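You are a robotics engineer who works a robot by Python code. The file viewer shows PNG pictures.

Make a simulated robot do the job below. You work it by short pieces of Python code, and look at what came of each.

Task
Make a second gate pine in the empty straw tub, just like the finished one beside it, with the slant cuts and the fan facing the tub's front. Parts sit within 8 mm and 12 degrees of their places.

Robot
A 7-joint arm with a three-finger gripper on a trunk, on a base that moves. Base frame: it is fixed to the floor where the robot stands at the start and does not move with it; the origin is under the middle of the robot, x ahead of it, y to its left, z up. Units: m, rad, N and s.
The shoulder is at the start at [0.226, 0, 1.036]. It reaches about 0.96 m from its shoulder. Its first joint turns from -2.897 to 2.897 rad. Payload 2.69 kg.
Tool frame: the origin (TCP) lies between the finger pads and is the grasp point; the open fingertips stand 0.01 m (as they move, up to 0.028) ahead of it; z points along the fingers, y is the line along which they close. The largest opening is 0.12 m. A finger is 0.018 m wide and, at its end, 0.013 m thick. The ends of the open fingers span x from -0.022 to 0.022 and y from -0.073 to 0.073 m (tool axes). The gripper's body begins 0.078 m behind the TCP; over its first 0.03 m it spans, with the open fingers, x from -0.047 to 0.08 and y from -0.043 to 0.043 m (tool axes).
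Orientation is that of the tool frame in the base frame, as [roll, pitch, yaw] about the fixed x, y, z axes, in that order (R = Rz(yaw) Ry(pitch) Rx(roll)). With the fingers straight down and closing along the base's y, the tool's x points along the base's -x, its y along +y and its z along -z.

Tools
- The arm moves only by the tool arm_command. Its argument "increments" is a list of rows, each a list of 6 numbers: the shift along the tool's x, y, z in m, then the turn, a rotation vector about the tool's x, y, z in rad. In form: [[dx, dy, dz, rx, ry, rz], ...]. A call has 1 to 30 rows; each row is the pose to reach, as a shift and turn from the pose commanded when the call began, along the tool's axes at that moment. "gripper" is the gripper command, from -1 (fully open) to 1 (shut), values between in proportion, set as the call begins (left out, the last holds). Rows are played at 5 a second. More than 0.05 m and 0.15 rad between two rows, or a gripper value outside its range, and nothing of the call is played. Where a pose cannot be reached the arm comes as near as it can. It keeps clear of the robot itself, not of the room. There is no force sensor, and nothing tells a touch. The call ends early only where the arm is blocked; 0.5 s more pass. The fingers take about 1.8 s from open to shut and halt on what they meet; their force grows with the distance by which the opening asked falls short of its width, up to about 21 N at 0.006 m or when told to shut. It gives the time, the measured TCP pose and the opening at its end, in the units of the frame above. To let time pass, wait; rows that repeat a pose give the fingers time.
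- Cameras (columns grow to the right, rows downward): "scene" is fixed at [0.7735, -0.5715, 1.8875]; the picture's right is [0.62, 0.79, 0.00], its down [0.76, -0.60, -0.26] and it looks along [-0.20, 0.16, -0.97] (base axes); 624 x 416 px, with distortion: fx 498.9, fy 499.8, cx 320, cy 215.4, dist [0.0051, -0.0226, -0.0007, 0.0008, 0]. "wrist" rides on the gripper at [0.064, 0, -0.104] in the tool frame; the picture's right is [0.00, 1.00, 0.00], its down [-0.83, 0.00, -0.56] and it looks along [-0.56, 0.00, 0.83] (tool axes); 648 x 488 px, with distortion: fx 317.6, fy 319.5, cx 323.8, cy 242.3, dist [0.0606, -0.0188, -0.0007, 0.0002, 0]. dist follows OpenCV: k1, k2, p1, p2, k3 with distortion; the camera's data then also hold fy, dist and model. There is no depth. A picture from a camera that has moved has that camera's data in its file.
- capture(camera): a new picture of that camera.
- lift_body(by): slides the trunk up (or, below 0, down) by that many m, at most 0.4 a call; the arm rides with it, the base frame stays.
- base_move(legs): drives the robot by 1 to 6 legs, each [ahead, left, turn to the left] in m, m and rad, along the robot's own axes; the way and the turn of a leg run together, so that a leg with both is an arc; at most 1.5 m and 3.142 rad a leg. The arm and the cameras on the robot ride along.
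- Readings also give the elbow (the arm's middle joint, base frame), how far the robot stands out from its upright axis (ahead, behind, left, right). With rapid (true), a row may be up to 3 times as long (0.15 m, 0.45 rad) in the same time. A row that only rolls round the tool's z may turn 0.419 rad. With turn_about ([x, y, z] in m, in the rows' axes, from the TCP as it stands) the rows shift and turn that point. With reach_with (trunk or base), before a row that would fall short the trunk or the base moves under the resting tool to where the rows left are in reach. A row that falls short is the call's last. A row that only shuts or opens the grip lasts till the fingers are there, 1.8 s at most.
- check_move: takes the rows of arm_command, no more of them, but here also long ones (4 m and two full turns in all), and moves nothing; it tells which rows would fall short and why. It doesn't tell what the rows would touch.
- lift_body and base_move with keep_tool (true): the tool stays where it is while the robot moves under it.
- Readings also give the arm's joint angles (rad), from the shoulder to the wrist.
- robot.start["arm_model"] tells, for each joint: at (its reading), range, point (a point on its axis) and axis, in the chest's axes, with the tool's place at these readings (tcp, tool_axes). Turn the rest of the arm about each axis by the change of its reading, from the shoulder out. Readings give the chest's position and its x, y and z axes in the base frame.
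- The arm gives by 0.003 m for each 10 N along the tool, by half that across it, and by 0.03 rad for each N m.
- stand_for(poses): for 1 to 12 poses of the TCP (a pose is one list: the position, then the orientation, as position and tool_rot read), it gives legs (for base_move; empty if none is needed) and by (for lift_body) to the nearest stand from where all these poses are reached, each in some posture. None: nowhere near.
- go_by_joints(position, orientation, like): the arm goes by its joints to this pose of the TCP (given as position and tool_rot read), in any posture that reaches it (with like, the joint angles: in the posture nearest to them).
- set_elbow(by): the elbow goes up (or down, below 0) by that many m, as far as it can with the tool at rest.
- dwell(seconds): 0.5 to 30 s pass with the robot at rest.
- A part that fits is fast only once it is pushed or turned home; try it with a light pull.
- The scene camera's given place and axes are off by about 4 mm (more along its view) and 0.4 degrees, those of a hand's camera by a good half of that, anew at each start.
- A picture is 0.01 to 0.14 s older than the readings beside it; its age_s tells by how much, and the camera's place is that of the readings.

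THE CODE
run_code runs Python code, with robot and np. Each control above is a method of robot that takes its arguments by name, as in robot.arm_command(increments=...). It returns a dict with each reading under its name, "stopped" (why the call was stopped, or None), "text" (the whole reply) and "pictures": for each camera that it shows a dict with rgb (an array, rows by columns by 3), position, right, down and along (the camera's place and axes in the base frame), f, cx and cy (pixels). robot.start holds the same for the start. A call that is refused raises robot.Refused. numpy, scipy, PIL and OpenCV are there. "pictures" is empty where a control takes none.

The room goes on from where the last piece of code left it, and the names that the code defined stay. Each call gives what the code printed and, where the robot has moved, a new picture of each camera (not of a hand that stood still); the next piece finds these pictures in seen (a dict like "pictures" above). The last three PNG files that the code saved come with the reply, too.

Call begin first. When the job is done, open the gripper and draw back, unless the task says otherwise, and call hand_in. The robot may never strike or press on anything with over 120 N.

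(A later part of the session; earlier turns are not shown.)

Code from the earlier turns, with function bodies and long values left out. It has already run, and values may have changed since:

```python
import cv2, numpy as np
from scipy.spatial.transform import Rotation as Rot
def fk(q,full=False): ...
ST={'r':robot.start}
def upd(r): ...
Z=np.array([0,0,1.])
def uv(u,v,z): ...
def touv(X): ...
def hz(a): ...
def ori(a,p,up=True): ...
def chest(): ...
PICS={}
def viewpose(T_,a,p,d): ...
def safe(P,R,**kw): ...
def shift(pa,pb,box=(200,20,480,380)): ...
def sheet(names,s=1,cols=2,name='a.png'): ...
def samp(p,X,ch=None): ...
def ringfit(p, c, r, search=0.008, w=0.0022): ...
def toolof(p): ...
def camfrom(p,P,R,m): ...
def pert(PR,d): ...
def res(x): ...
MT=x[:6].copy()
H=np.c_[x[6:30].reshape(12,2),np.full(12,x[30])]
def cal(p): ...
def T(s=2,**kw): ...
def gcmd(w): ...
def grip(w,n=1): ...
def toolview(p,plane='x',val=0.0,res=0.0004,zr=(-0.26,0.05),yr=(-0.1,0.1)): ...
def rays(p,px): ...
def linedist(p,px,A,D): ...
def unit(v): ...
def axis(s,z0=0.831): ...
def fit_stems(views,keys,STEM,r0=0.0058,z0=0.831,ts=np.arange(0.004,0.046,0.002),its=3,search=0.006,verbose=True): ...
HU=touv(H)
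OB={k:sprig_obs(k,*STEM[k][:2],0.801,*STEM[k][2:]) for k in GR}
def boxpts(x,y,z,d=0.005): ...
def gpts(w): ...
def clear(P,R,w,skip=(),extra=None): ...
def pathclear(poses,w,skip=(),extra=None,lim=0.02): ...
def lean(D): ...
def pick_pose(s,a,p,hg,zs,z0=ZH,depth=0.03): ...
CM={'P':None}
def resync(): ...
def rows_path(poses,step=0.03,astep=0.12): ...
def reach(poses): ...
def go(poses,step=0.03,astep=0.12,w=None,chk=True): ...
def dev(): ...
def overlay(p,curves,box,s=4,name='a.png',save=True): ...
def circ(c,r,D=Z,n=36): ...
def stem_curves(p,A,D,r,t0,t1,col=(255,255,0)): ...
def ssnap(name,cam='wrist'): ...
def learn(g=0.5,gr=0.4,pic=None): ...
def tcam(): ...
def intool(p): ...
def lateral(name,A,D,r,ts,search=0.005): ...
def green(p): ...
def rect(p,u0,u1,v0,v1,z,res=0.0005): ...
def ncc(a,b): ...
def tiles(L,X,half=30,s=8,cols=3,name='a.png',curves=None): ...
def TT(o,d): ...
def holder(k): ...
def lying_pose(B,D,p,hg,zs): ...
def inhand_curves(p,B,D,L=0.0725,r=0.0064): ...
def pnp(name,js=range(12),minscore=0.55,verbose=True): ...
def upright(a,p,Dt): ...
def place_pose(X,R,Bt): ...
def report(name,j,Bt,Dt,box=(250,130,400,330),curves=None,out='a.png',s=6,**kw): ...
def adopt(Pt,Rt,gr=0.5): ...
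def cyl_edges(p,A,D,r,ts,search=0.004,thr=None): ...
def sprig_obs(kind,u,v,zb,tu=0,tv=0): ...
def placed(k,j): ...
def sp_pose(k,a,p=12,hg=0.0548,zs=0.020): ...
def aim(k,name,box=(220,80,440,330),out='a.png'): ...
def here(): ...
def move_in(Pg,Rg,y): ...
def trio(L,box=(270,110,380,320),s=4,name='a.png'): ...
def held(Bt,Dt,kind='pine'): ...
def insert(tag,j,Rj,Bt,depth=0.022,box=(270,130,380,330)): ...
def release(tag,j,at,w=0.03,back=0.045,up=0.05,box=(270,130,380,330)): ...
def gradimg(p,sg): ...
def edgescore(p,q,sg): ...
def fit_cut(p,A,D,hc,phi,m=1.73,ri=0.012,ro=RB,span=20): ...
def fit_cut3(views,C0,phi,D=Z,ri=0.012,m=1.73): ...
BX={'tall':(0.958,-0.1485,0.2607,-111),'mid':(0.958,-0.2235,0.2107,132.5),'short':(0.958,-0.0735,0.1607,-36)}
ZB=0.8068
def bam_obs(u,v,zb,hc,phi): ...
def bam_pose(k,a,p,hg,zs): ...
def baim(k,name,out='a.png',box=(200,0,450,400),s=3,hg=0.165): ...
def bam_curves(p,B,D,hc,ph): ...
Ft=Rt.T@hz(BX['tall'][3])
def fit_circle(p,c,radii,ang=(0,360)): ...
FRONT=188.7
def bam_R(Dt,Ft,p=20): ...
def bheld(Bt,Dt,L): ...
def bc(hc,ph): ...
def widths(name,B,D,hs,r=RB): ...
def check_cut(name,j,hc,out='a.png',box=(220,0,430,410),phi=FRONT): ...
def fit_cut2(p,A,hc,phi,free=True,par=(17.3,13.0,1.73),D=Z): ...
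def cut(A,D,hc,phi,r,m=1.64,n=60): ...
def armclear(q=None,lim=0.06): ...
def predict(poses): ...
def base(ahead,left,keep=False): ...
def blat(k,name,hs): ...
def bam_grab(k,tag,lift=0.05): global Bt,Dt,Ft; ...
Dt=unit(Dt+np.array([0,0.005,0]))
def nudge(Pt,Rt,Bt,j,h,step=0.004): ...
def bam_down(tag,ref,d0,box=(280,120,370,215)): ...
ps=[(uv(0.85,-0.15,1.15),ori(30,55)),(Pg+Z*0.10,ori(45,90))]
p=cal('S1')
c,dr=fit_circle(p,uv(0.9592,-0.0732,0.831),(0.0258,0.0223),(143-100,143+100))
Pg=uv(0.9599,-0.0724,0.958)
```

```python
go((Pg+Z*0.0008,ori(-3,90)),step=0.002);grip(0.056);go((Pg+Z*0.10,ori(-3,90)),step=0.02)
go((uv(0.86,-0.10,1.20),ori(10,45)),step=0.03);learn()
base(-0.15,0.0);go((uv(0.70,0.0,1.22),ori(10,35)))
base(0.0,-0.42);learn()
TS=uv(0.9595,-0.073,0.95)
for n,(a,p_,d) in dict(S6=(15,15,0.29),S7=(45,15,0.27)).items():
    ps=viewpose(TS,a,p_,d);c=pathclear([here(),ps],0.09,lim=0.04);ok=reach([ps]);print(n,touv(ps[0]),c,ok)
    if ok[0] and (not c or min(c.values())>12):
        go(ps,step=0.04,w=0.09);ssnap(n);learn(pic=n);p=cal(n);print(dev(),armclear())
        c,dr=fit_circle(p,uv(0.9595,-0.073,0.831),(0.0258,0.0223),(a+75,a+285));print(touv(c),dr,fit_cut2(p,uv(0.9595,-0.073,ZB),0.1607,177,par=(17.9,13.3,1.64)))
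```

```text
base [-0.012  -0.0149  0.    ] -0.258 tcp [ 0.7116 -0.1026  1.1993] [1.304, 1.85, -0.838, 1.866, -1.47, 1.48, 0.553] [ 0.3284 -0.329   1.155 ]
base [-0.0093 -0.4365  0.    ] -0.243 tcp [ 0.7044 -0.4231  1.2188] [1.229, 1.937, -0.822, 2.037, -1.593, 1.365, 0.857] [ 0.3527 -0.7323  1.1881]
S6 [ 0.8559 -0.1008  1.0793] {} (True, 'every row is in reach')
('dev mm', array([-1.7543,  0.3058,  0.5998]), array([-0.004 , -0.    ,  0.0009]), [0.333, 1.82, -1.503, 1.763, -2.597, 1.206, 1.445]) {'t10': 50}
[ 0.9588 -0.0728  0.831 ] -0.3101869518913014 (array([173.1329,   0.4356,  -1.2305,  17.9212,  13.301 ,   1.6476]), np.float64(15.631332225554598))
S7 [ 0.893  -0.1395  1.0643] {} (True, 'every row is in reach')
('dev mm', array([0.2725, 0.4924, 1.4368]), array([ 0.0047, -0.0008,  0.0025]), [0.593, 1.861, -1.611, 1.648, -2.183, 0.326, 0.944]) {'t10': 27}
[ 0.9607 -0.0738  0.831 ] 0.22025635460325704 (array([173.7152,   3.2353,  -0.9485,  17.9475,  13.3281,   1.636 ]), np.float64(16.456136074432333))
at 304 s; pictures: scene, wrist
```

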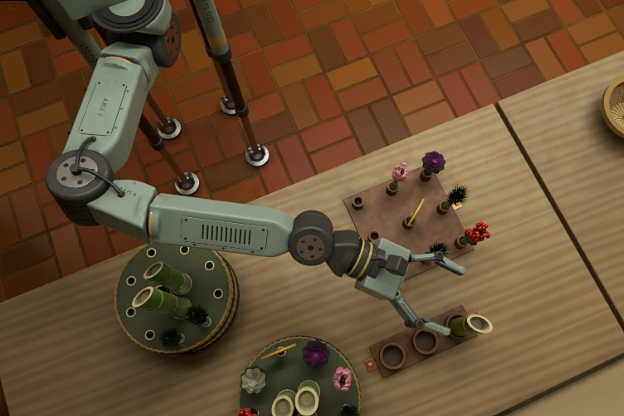

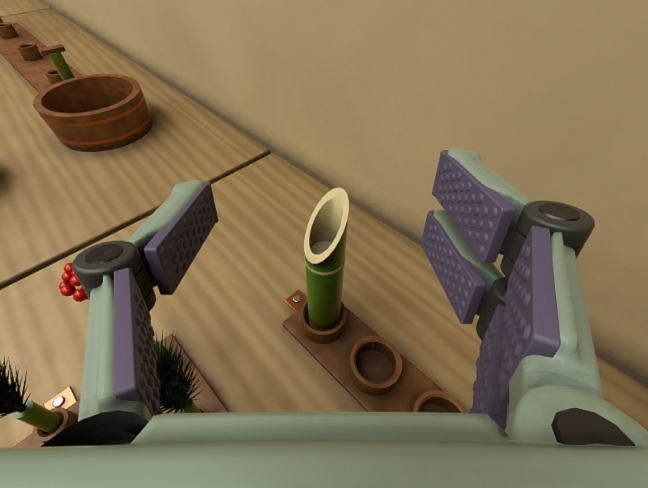

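```python
base(0.0,0.17,True);print(armclear(lim=0.15))
BX['short']=(0.9602,-0.0735,0.1607,173.4)
for a,p_,zs in [(48,22,0.016),(52,22,0.016),(52,18,0.016),(50,25,0.017)]:
    Pg,Rg=bam_pose('short',a,p_,0.094,zs);pre=Pg-Rg[:,2]*0.05;B=Rg.T@(uv(*BX['short'][:2],ZB)-Pg);Rj=ori(a+15.3,p_)
    print(a,p_,pathclear([here(),(pre+Z*0.04,Rg),(pre,Rg),(Pg,Rg)],0.05,lim=0.03),pathclear([place_pose(H[11]+Z*0.03,Rj,B),place_pose(H[11]-Z*0.04,Rj,B)],0.043,lim=0.03))
```

```text
base [-0.0119 -0.2645  0.    ] -0.247 tcp [ 0.8929 -0.1362  1.0654] [0.89, 2.164, -1.887, 1.703, -2.126, -0.175, 1.094] [ 0.4355 -0.4757  1.2225]
{'model': 139, 't10': 126}
48 22 {'white': 0.1, 'short': 6.1} {'t10': 2.6, 't9': 4.6, 't5': 27.2, 'tub': 29.1}
52 22 {'short': 6.0, 'white': 7.8} {'t9': 2.9, 't10': 4.3, 't5': 27.2, 'tub': 29.1}
52 18 {'white': 3.4, 'short': 6.0} {'t9': 4.1, 't10': 4.6, 't5': 27.7, 'tub': 29.4}
50 25 {'short': 6.0, 'white': 7.4} {'t9': 4.0, 't10': 4.2, 't5': 27.2, 'tub': 29.4}
at 309 s; pictures: scene, wrist
```

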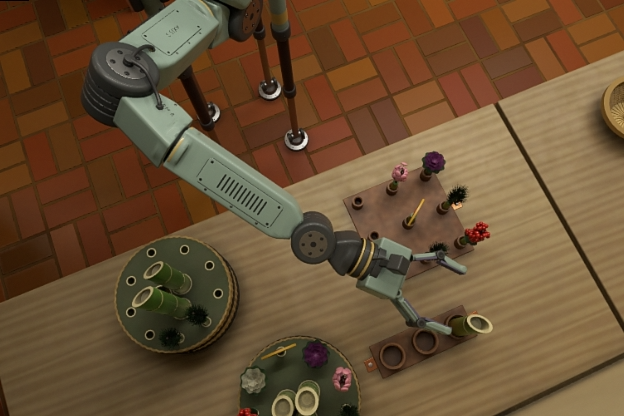

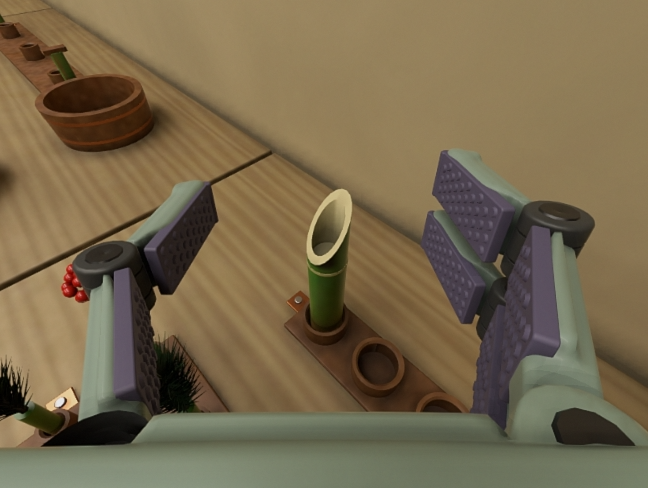

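```python
r=upd(robot.set_elbow(by=-0.13));upd(robot.dwell(seconds=0.5));resync();print(r['joint angles'],touv(r['elbow']),armclear(lim=0.15))
Pg,Rg=bam_pose('short',51,25,0.094,0.017);pre=Pg-Rg[:,2]*0.05
ps=[(pre+Z*0.05,Rg),(pre,Rg)];print(reach(ps+[(Pg,Rg)]));predict(ps+[(Pg,Rg)])
```

```text
[0.92, 2.072, -1.789, 1.703, -2.707, -0.11, 1.595] [ 0.4395 -0.4948  1.1976] {'model': 139, 't9': 143, 't10': 114}
(True, 'every row is in reach')
   [ 0.69  2.09 -2.07  1.5  -2.76 -0.31  1.66] 0.0 {}
   [ 0.7   1.97 -2.06  1.51 -2.79 -0.25  1.58] 0.0 {'model': 52}
   [ 0.57  1.91 -2.11  1.37 -2.8  -0.25  1.59] 0.0 {'model': 51}
at 310 s; pictures: scene, wrist
```

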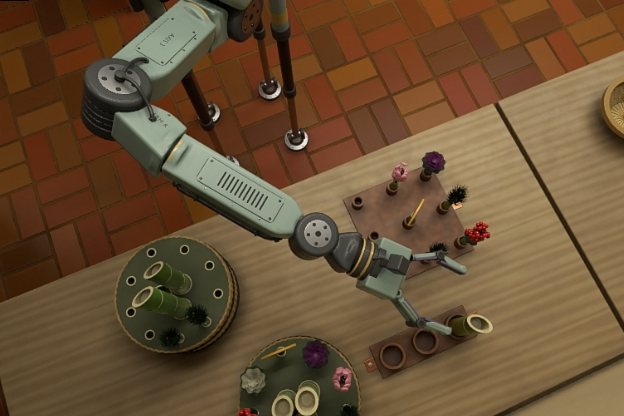

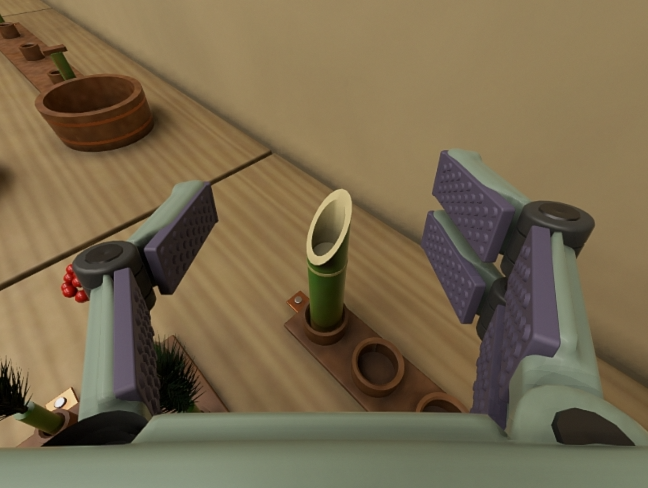

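```python
q=np.array(ST['r']['joint angles']);c,C=chest();ax6=C@fk(q,True)[3][5]
Rn=Rot.from_rotvec(ax6*0.55).as_matrix()@CM['R'];print(touv(Rn[:,2]),pathclear([here(),(CM['P']+Z*0.02,Rn)],0.09,lim=0.06))
go((CM['P']+Z*0.02,Rn),astep=0.07);print(dev())
go((CM['P'],ori(25,30)),astep=0.07);print(dev())
r=upd(robot.set_elbow(by=-0.10));upd(robot.dwell(seconds=0.5));resync();print(r['joint angles'],touv(r['elbow']),armclear(lim=0.15))
print(reach(ps+[(Pg,Rg)]));predict(ps+[(Pg,Rg)])
```

```text
[ 0.9531  0.2192 -0.2088] {}
('dev mm', array([-0.4363, -1.4628,  1.7   ]), array([ 0.0009, -0.002 ,  0.0024]), [0.843, 1.984, -1.592, 1.918, -2.613, 0.815, 1.457])
('dev mm', array([ 0.8056, -0.3018, -1.1   ]), array([ 0.0005, -0.0048, -0.002 ]), [0.855, 1.993, -1.491, 1.721, -1.799, 0.688, 0.78])
[0.787, 1.688, -1.236, 1.721, -1.979, 0.99, 0.646] [ 0.4962 -0.4908  1.0884] {'tub': 143, 't10': 107}
(True, 'every row is in reach')
   [ 0.75  1.36 -1.21  1.5  -1.56  0.79 -0.27] 0.0001 {'tub': 48}
   [ 0.76  1.28 -1.26  1.51 -1.59  0.74 -0.32] 0.0 {'tub': 32, 'model': 52}
   [ 0.64  1.28 -1.27  1.37 -1.6   0.7  -0.36] 0.0 {'tub': 40, 'model': 51}
at 316 s; pictures: scene, wrist
```

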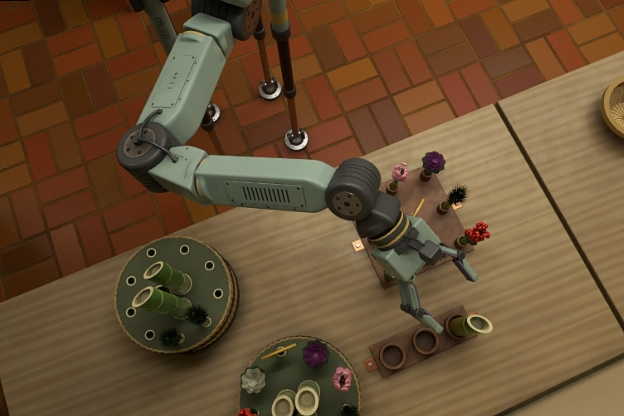

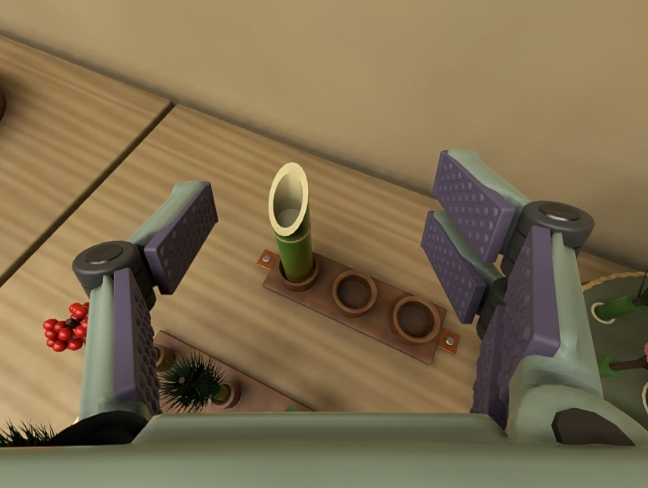

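```python
def elbow_to(z):
    dz=z-ST['r']['elbow'][2]
    if abs(dz)>0.015:
        r=upd(robot.set_elbow(by=float(dz)));upd(robot.dwell(seconds=0.5));resync()
    print('elbow',touv(ST['r']['elbow']),ST['r']['joint angles'],armclear())
print(pathclear([here()]+ps,0.05,lim=0.04))
go(ps[0],w=0.05);print(dev());elbow_to(1.06)
go((pre+Z*0.015,Rg),step=0.015);learn();go(ps[1],step=0.015);ssnap('S8');print(dev(),armclear());learn(pic='S8');baim('short','S8',hg=0.094)
y=blat('short','S8',np.r_[0.035,0.045,0.055,0.065,0.075,0.085,0.095,0.105])
```

```text
{'white': 9.7, 'short': 18.5}
('dev mm', array([ 0.4583, -1.8386, -0.8154]), array([ 0.0051,  0.0005, -0.0047]), [0.757, 1.384, -1.248, 1.497, -1.529, 0.763, -0.271])
elbow [ 0.4938 -0.4969  1.0595] [0.805, 1.651, -1.538, 1.496, -1.145, 0.51, -0.384] {}
('dev mm', array([ 0.7532, -0.6208, -1.4154]), array([0.0019, 0.0007, 0.0008]), [0.803, 1.581, -1.59, 1.504, -1.183, 0.454, -0.415]) {'model': 51}
pole in tool [0.0009 0.0005 0.0669] [ 0.9063 -0.0023 -0.4226] measured y (np.float64(1.2), np.float64(-0.0), 9)
r [17.9 17.8 17.  17.7 17.6 17.6 17.6 17.5] y [1.5 1.4 0.5 1.4 1.4 1.3 1.3 1.2]
at 322 s; pictures: scene, wrist, a.png
```

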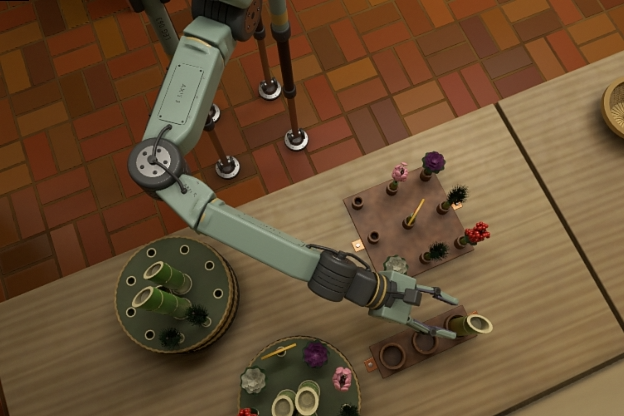

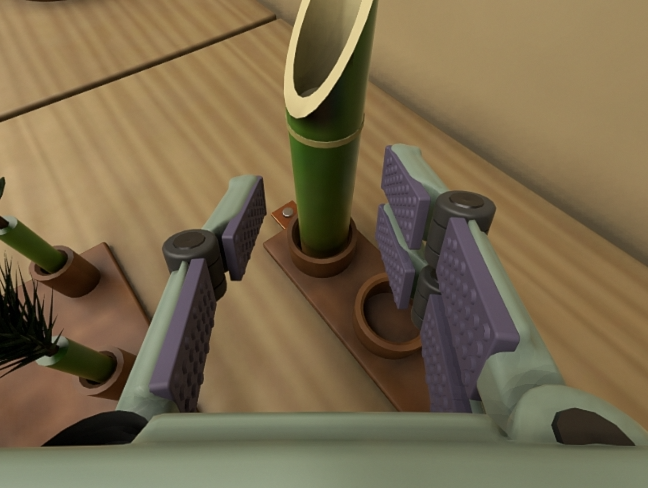

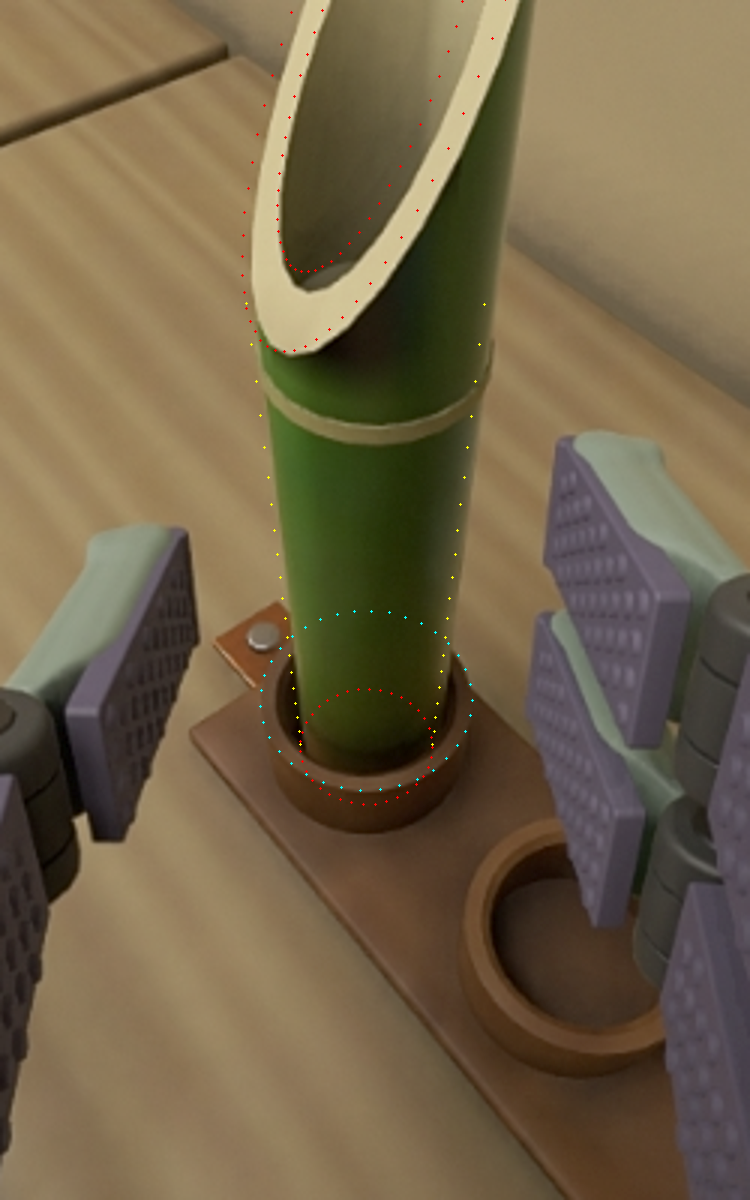

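```python
move_in(Pg,Rg,y);ssnap('H2');print(dev());blat('short','H2',np.r_[0.035,0.045,0.055,0.065,0.075,0.085,0.095,0.105])
aa=51;bam_grab('short','H')
```

```text
('dev mm', array([-0.5135,  0.0023, -0.1845]), array([0.0013, 0.0015, 0.0008]), [0.677, 1.541, -1.597, 1.367, -1.189, 0.445, -0.449])
r [17.8 18.1 17.7 17.4 17.8 17.6 17.7 19.9] y [ 0.2  0.6  0.1  0.6  0.1  0.1  0.1 -2.1]
opening 0.0362
H2 [ 0.9605 -0.0738  0.831 ] 0.09835167023112878 [-0.0846 -0.0005  0.0571]
H3 [ 0.9605 -0.0738  0.831 ] 0.13867509666210726 [-0.0844 -0.0006  0.0579]
0.0362 [-0.0845 -0.0006  0.0575] [ 0.9053 -0.0008 -0.4248]
[[ 0.02  0.02  0.04  0.04  0.06  0.08  0.1   0.1   0.14  0.14]
 [17.74 15.75 15.47 17.29 17.53 18.48 20.14 16.03 17.39 16.72]
 [-1.19  0.66  0.95 -1.78 -1.35 -1.73 -0.21  0.8  -1.12 -2.25]]
at 327 s; pictures: scene, wrist, a.png
```

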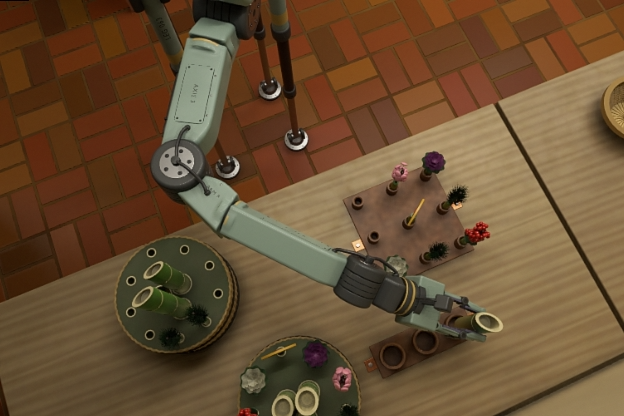

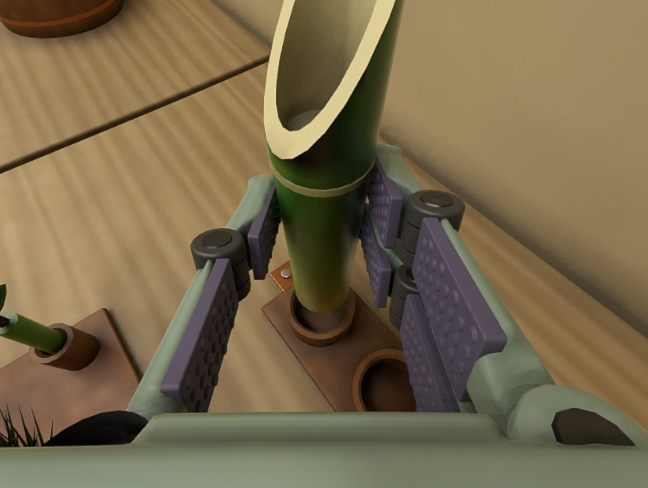

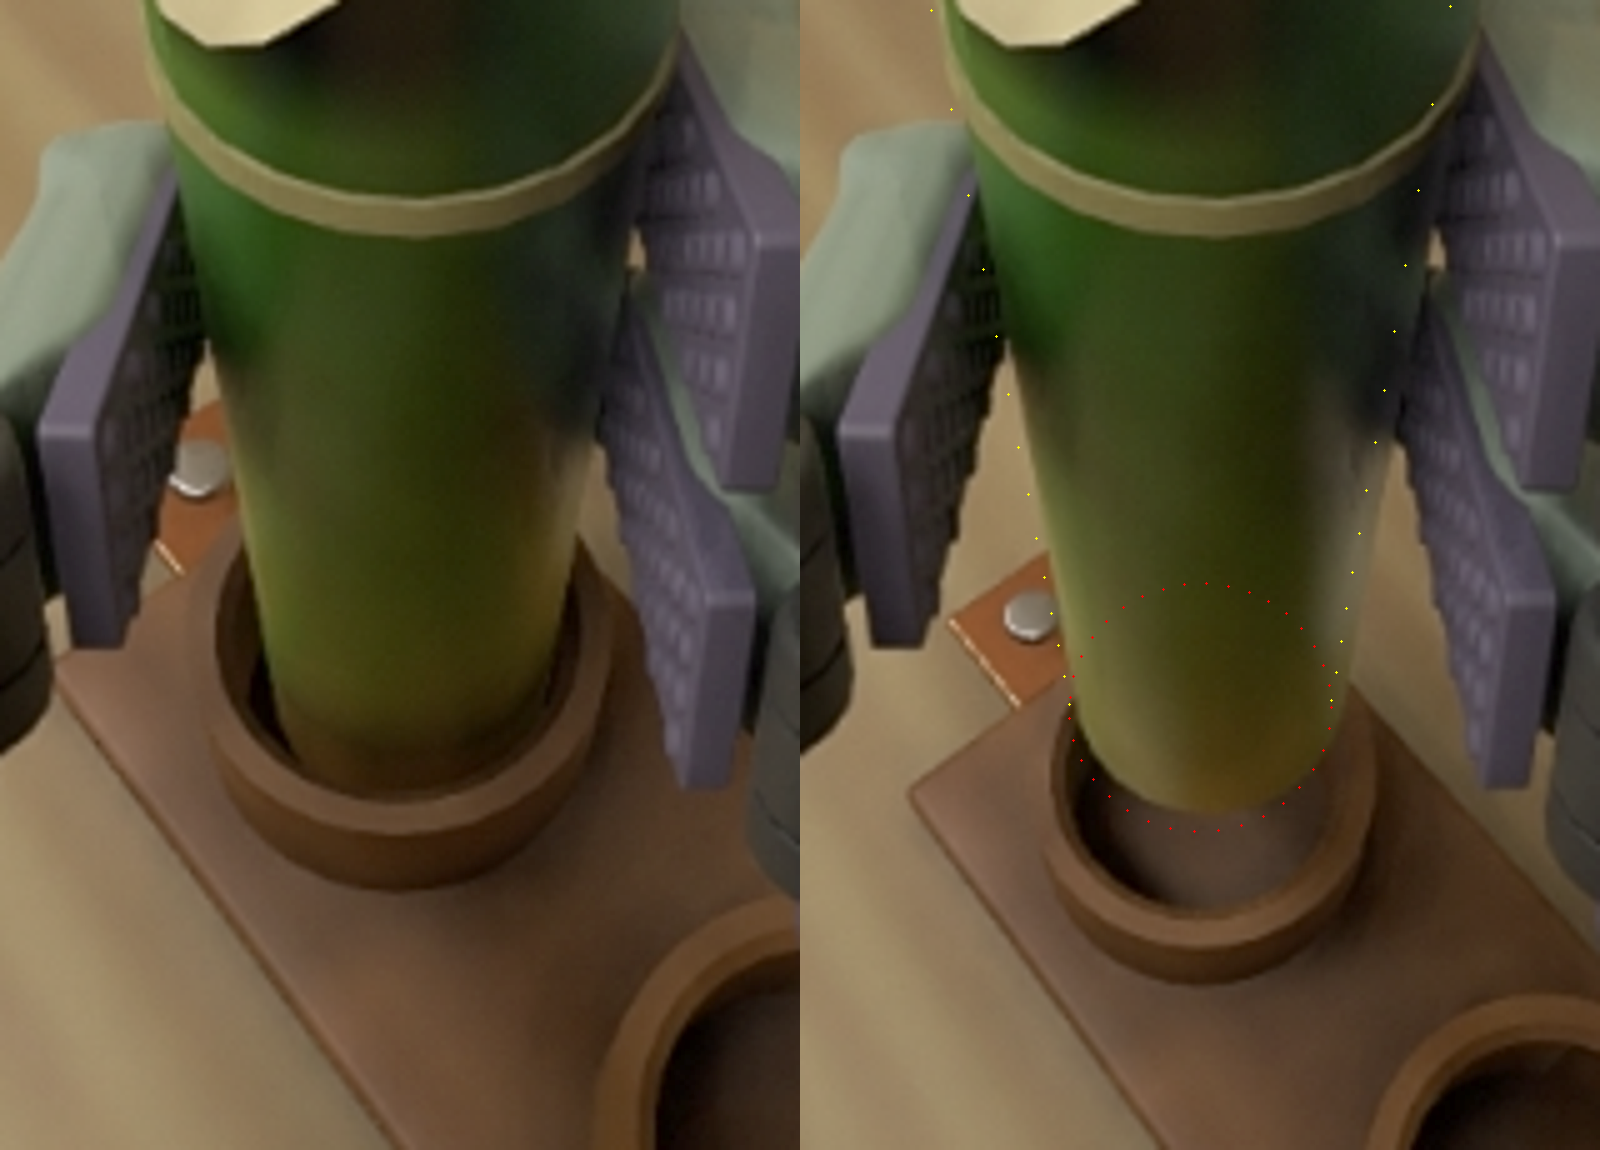

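```python
Bt=np.array([-0.0838,0.0007,0.0590]);Dt[1]=0;Dt=unit(Dt)
at,Rj=bam_R(Dt,Ft,25);print(at)
OB.pop('short');j=11;hv=place_pose(H[j]+Z*0.02,Rj,Bt)
ps=[place_pose(uv(0.95,-0.085,0.96),CM['R'],Bt),place_pose(uv(0.84,-0.19,0.98),ori(25,25),Bt),place_pose(uv(0.70,-0.34,0.98),ori(10,28),Bt),place_pose(uv(0.59,-0.48,0.97),ori(15,28),Bt),place_pose(uv(0.585,-0.65,0.96),ori(45,25),Bt),place_pose(H[j]-hz(at)*0.05+Z*0.035,Rj,Bt),place_pose(H[j]+Z*0.03,Rj,Bt)]
c=pathclear([here()]+ps+[hv],0.036,extra=bheld(Bt,Dt,0.19),lim=0.05);print(c,pathclear([hv,place_pose(H[j]-Z*0.039,Rj,Bt)],0.043),reach(ps+[hv,place_pose(H[j]-Z*0.039,Rj,Bt)]));predict(ps)
```

```text
66.25
{'t9': 5.9, 't10': 7.0, 'tub': 20.0, 'bholders': 26.1, 't5': 32.1, 'white': 47.4, 'D': 49.3} {'t9': 5.9, 't10': 7.0} (True, 'every row is in reach')
   [ 0.71  1.76 -1.46  1.37 -1.09  0.61 -0.35] 0.0 {}
   [ 1.18  2.11 -1.48  2.02 -1.94  0.47  1.01] 0.0002 {}
   [ 1.81  2.09 -1.19  2.38 -1.79  0.57  0.99] 0.0 {}
   [ 2.17  1.58 -1.09  2.33 -1.19  0.83 -0.03] 0.0001 {}
   [ 1.81  1.41 -1.    1.38 -0.8   1.58 -1.01] 0.0001 {}
   [ 1.38  1.55 -1.04  0.76 -0.77  1.95 -1.36] 0.0001 {}
   [ 1.42  1.49 -1.04  0.99 -0.76  1.81 -1.25] 0.0 {}
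at 327 s; pictures: scene, wrist
```

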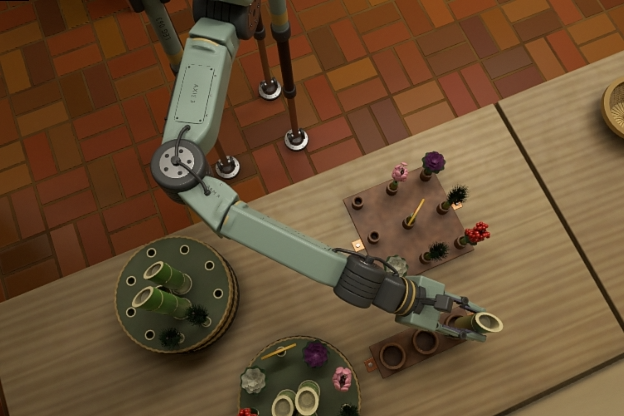

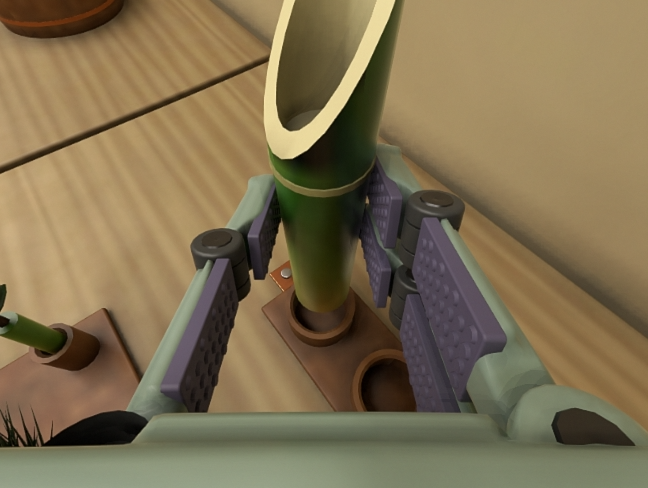

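```python
go(ps[:2],step=0.025,astep=0.08);print(dev(),armclear());go(ps[2:4],step=0.025,astep=0.08);print(dev(),armclear())
go(ps[4],step=0.025,astep=0.08);base(0.0,-0.15,True);print(armclear())
go(ps[5],step=0.02,astep=0.08);learn();print(dev(),armclear())
go(place_pose(H[j]-hz(at)*0.012+Z*0.028,Rj,Bt),step=0.012);ssnap('H5');print(dev(),ST['r']['opening'])
Pt,Rt=report('H5',j,Bt,Dt,box=(230,200,420,420),curves=bc(0.16,0),s=6)
```

```text
('dev mm', array([-0.5226,  1.1852, -0.0831]), array([-0.0093, -0.0002,  0.0029]), [1.162, 2.005, -1.428, 2.025, -1.944, 0.574, 0.932]) {}
('dev mm', array([1.1931, 1.3007, 2.1102]), array([-0.0026,  0.0011,  0.0001]), [2.07, 1.414, -1.005, 2.334, -1.325, 1.004, 0.045]) {}
base [-0.0076 -0.4164  0.    ] -0.245 tcp [ 0.5709 -0.6581  1.0631] [1.885, 1.257, -0.953, 1.943, -0.913, 1.372, -0.644] [ 0.1392 -0.7546  0.9405]
{}
('dev mm', array([1.4446, 1.0569, 0.7272]), array([-0.0036,  0.002 ,  0.0031]), [1.525, 1.335, -0.972, 1.501, -0.822, 1.621, -0.972]) {}
('dev mm', array([ 0.5591,  1.7145, -0.3728]), array([ 0.0016, -0.0027, -0.0008]), [1.506, 1.306, -0.991, 1.585, -0.85, 1.541, -0.927]) 0.0362
pnp [7, 8] d [-0.9908  0.5066 -0.0924] [0.0007 0.0006 0.0023] rms px 0.04449546088579917
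tip-hole mm [-4.7849 -9.6993 27.9187] tilt [-0.0009 -0.0023]
at 344 s; pictures: scene, wrist, a.png
```

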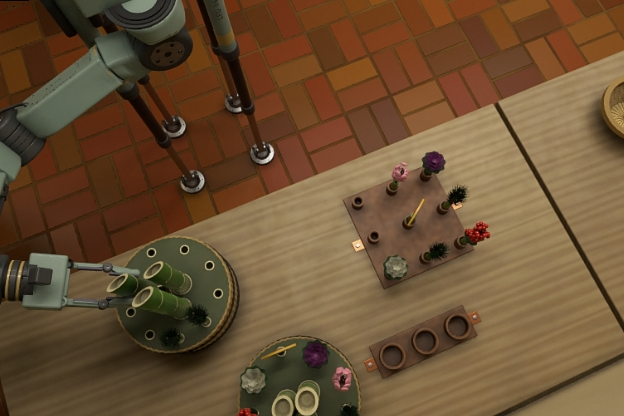

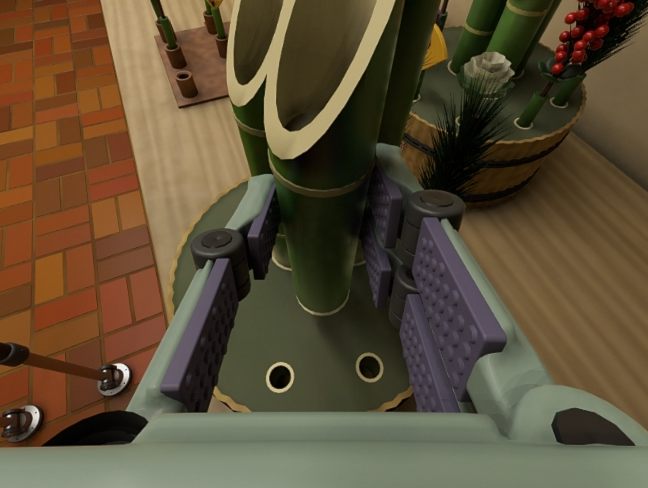

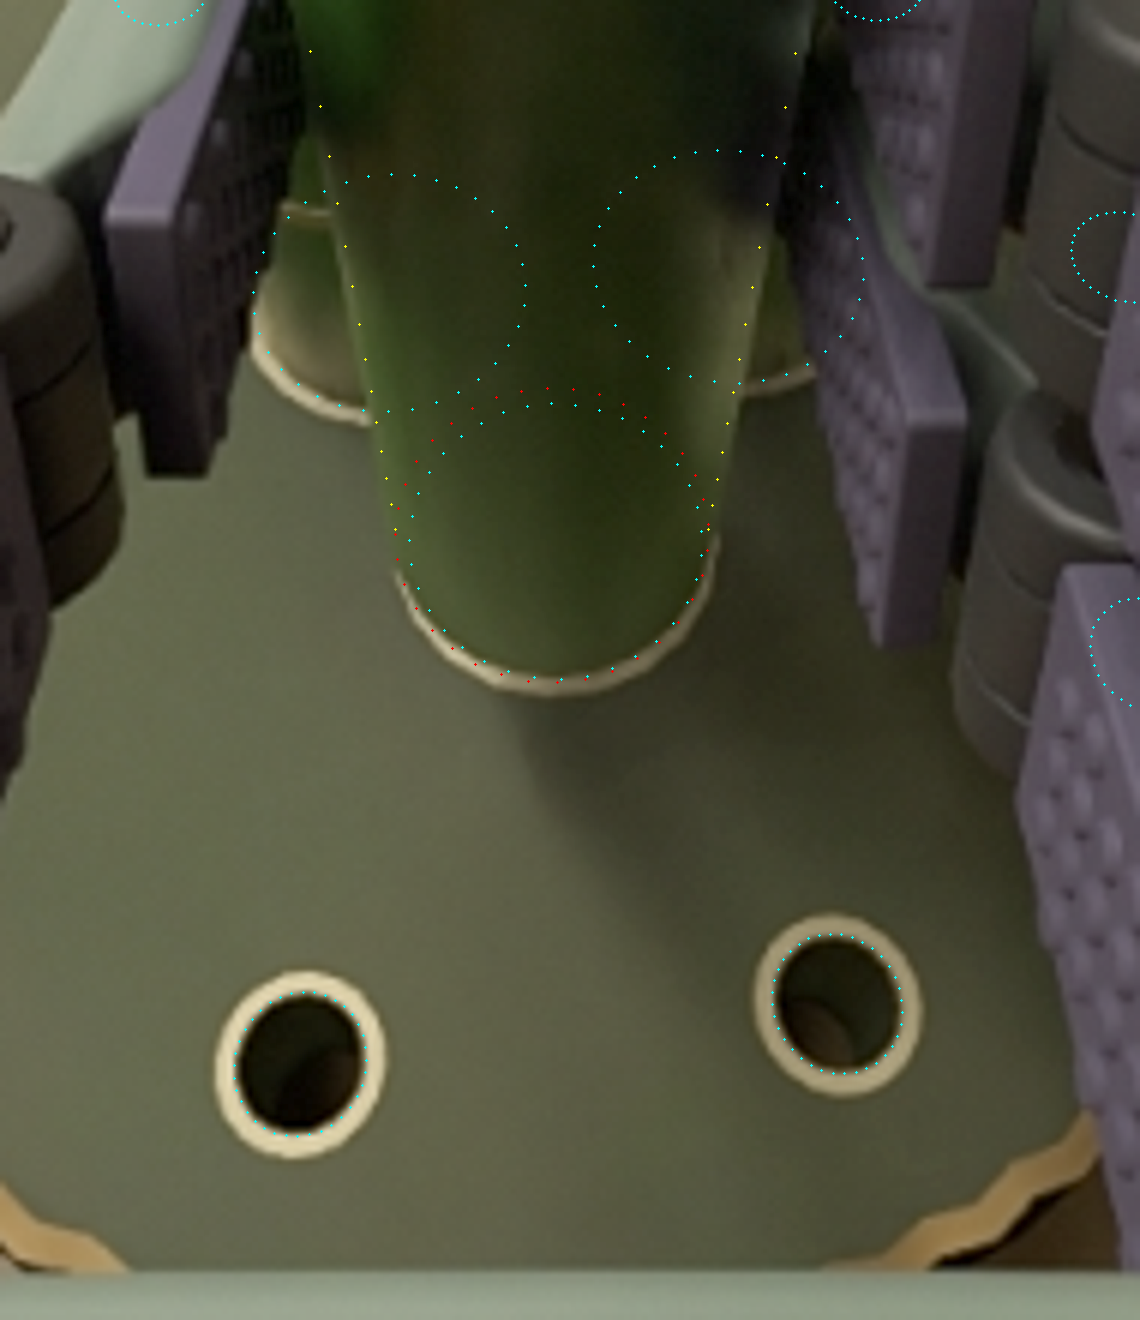

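```python
e=Pt+Rt@Bt-H[j];go([(CM['P']-np.r_[e[:2],0]-Z*0.012,CM['R']),(CM['P']-np.r_[e[:2],0]-Z*(e[2]-0.004),CM['R'])],step=0.004);ssnap('H6');print(dev())
Pt,Rt=report('H6',j,Bt,Dt,box=(250,240,400,400),curves=bc(0.16,0),s=8)
```

```text
('dev mm', array([-0.3765, -0.3276, -1.6542]), array([ 0.0021, -0.002 , -0.    ]), [1.511, 1.262, -1.021, 1.62, -0.885, 1.515, -0.939])
pnp [7, 8] d [-0.2727  1.2785  0.3755] [ 0.0008 -0.0001  0.0013] rms px 0.025221963997568313
tip-hole mm [-0.7322 -0.4179  3.7545] tilt [-0.0013 -0.0022]
at 346 s; pictures: scene, wrist, a.png
```

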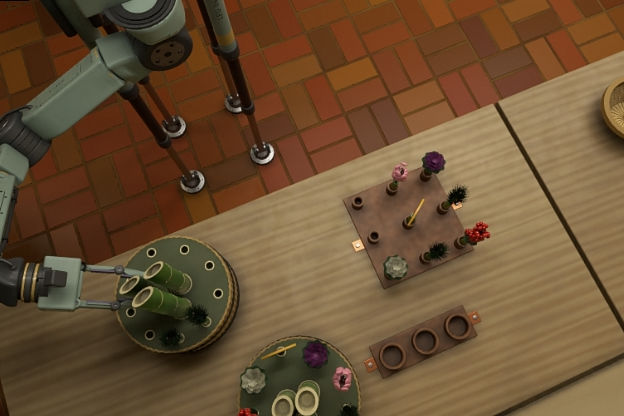

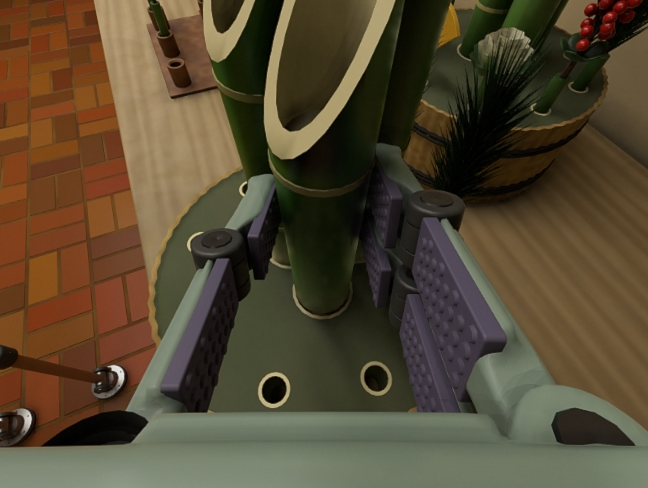

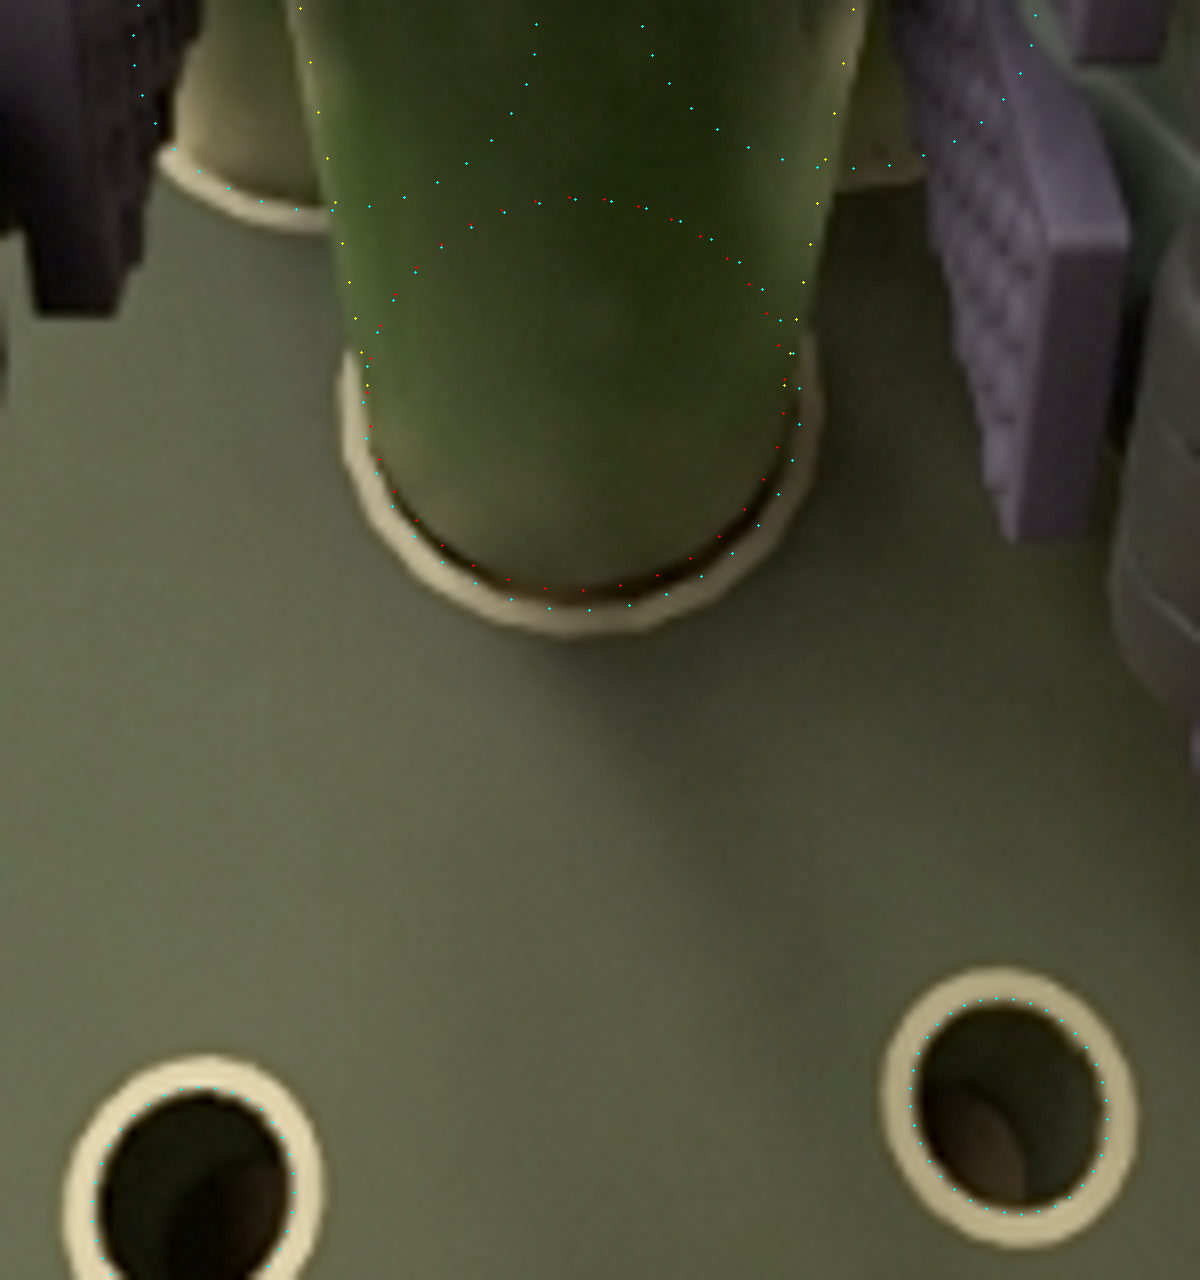

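```python
go((CM['P']+uv(0.0007,0.0003,-0.002),CM['R']),step=0.002);ssnap('H7')
if bam_down('H','H7',Z*0,box=(262,60,372,205)):
    grip(0.044);ssnap('H10');trio(['H8','H9','H10'],(250,120,400,380),3,'b.png')
    go([(CM['P']-hz(at)*0.045+Z*0.004,CM['R']),(CM['P']-hz(at)*0.085+Z*0.06,CM['R'])],step=0.012);learn()
    OB['t11']=[(HU[11,0],HU[11,1],0.018,0.87,1.063)]
    ps=[(uv(0.57,-0.68,1.15),ori(40,20)),viewpose(H[11]+Z*0.12,10,12,0.29)];print(touv(ps[1][0]),pathclear([here()]+ps,0.12,lim=0.04),reach(ps))
    go(ps[0]);go(ps[1],w=0.12);ssnap('H11');learn(pic='H11');p=camfrom(PICS['H11'],*pnp('H11'),MT)
    for j_,hc in((11,0.1607),(10,0.2107),(9,0.2607)): print(j_,fit_cut2(p,H[j_]-Z*0.04,hc,FRONT,par=(17.9,13.3,1.64)))
```

```text
('dev mm', array([ 1.1641,  0.2833, -0.7542]), array([ 0.0024, -0.0033, -0.0008]), [1.515, 1.244, -1.033, 1.623, -0.899, 1.511, -0.951]) ((0.03706163832244869, -0.025390590751783293), 0.9820050972832574)
('dev mm', array([ 0.3604, -0.9673, -0.7542]), array([ 0.0022, -0.002 , -0.0009]), [1.539, 1.206, -1.08, 1.637, -0.92, 1.497, -0.993]) ((0.08842595997073488, 0.045111507273773555), 0.9695693967607286)
[ 0.5666 -0.6162  1.1549] {} (True, 'every row is in reach')
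pnp [0, 1, 2, 3, 6, 7, 8] d [ 0.7833  0.7864 -0.0008] [ 0.0005 -0.0013  0.0008] rms px 0.01780117235817133
11 (array([189.4589,   0.5419,   0.9283,  18.0295,  13.3558,   1.646 ]), np.float64(14.9957530145141))
10 (array([188.5346,  -0.912 ,   1.0821,  18.1266,  13.4555,   1.6261]), np.float64(16.848113503789794))
9 (array([190.7647,  -0.4622,   0.7673,  17.8605,  13.2768,   1.6579]), np.float64(15.460966928710697))
at 358 s; pictures: scene, wrist, b.png
```

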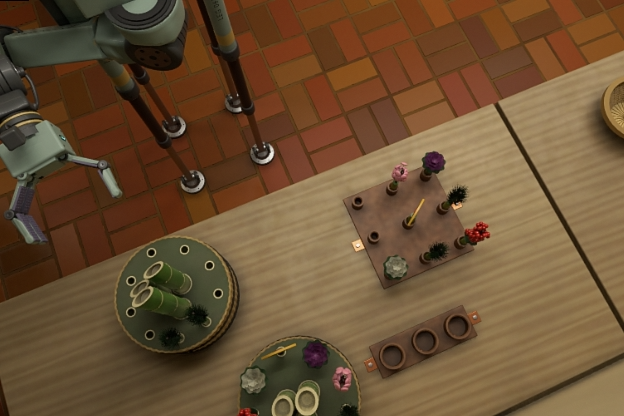

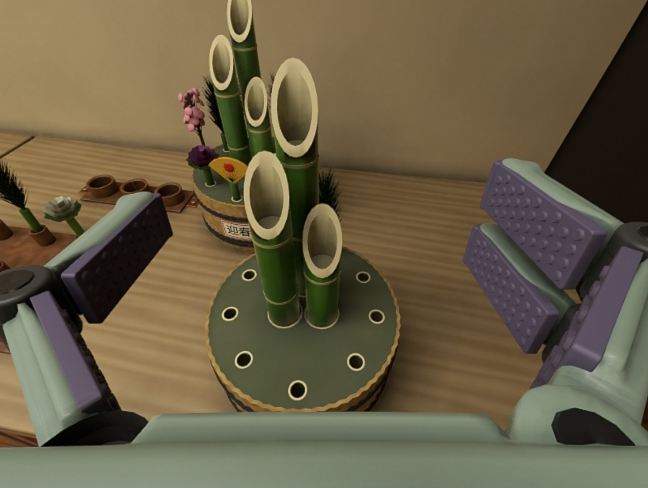

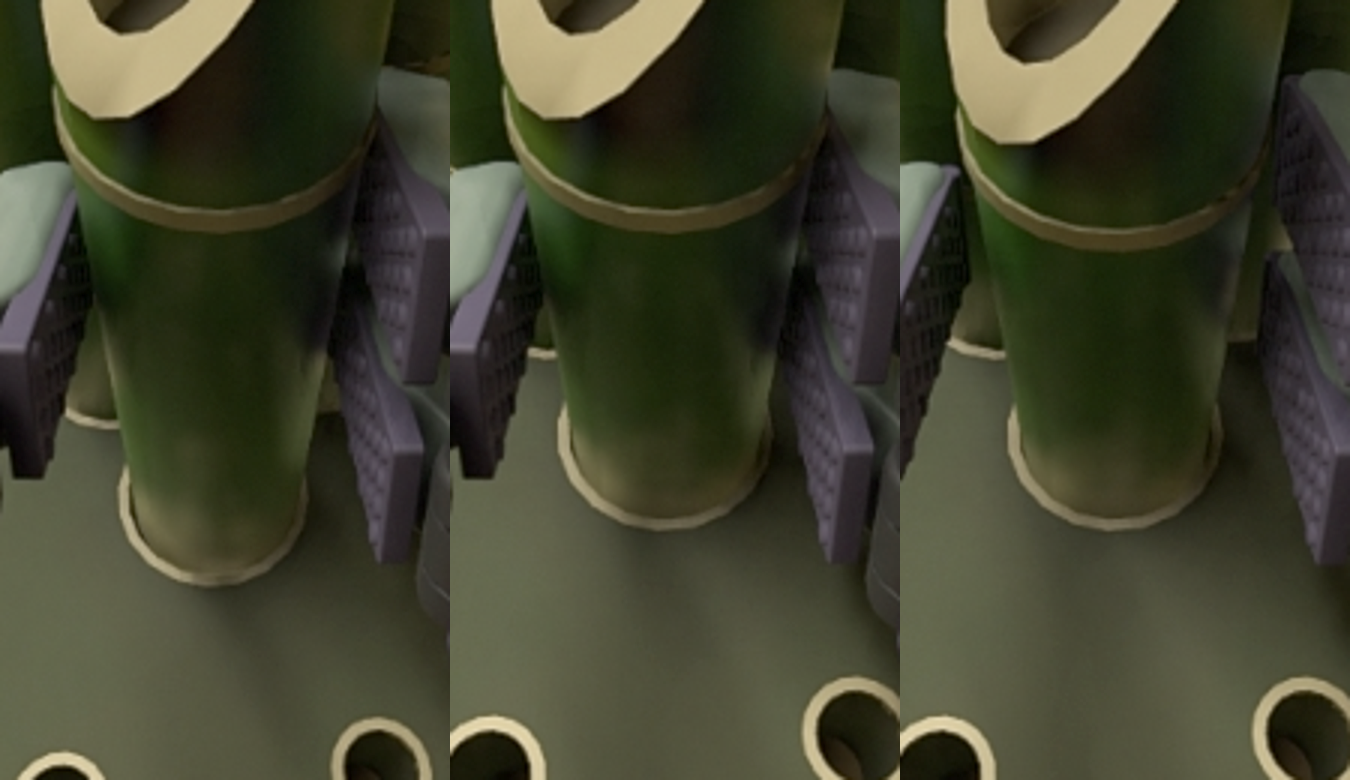

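```python
go((uv(0.56,-0.55,1.22),ori(10,30)),w=0.07);learn()
base(-0.12,0.0);base(0.0,0.17)
FC=uv(0.7195,-0.069,0.89)
for n,(a,p_,d) in dict(F1=(42,15,0.24),F2=(70,30,0.25)).items():
    ps=viewpose(FC,a,p_,d);mid=(ps[0]+Z*0.10,ps[1]);c=pathclear([here(),mid,ps],0.07,lim=0.04);ok=reach([mid,ps]);print(n,touv(ps[0]),c,ok)
    if ok[0] and (not c or min(c.values())>12):
        go([mid,ps] if n=='F1' else ps,step=0.035);ssnap(n);learn(pic=n);print(dev(),armclear())
o=tiles([n for n in ['F1','F2','r1','r6','B2','r3'] if n in PICS],FC,65,4)
```

```text
base [-0.1265 -0.4156  0.    ] -0.249 tcp [ 0.442  -0.5523  1.2187] [1.953, 1.766, -0.611, 2.234, -1.166, 1.155, 0.449] [-0.0052 -0.7468  1.1274]
base [-0.1318 -0.2468  0.    ] -0.242 tcp [ 0.4401 -0.3802  1.2183] [1.953, 1.766, -0.611, 2.236, -1.166, 1.155, 0.449] [-0.0102 -0.5756  1.1295]
F1 [ 0.6643 -0.1187  0.9817] {'plum': -16.1} (True, 'every row is in reach')
F2 [ 0.7015 -0.1183  1.0068] {'plum': 1.2} (True, 'every row is in reach')
at 364 s; pictures: scene, wrist, a.png
```

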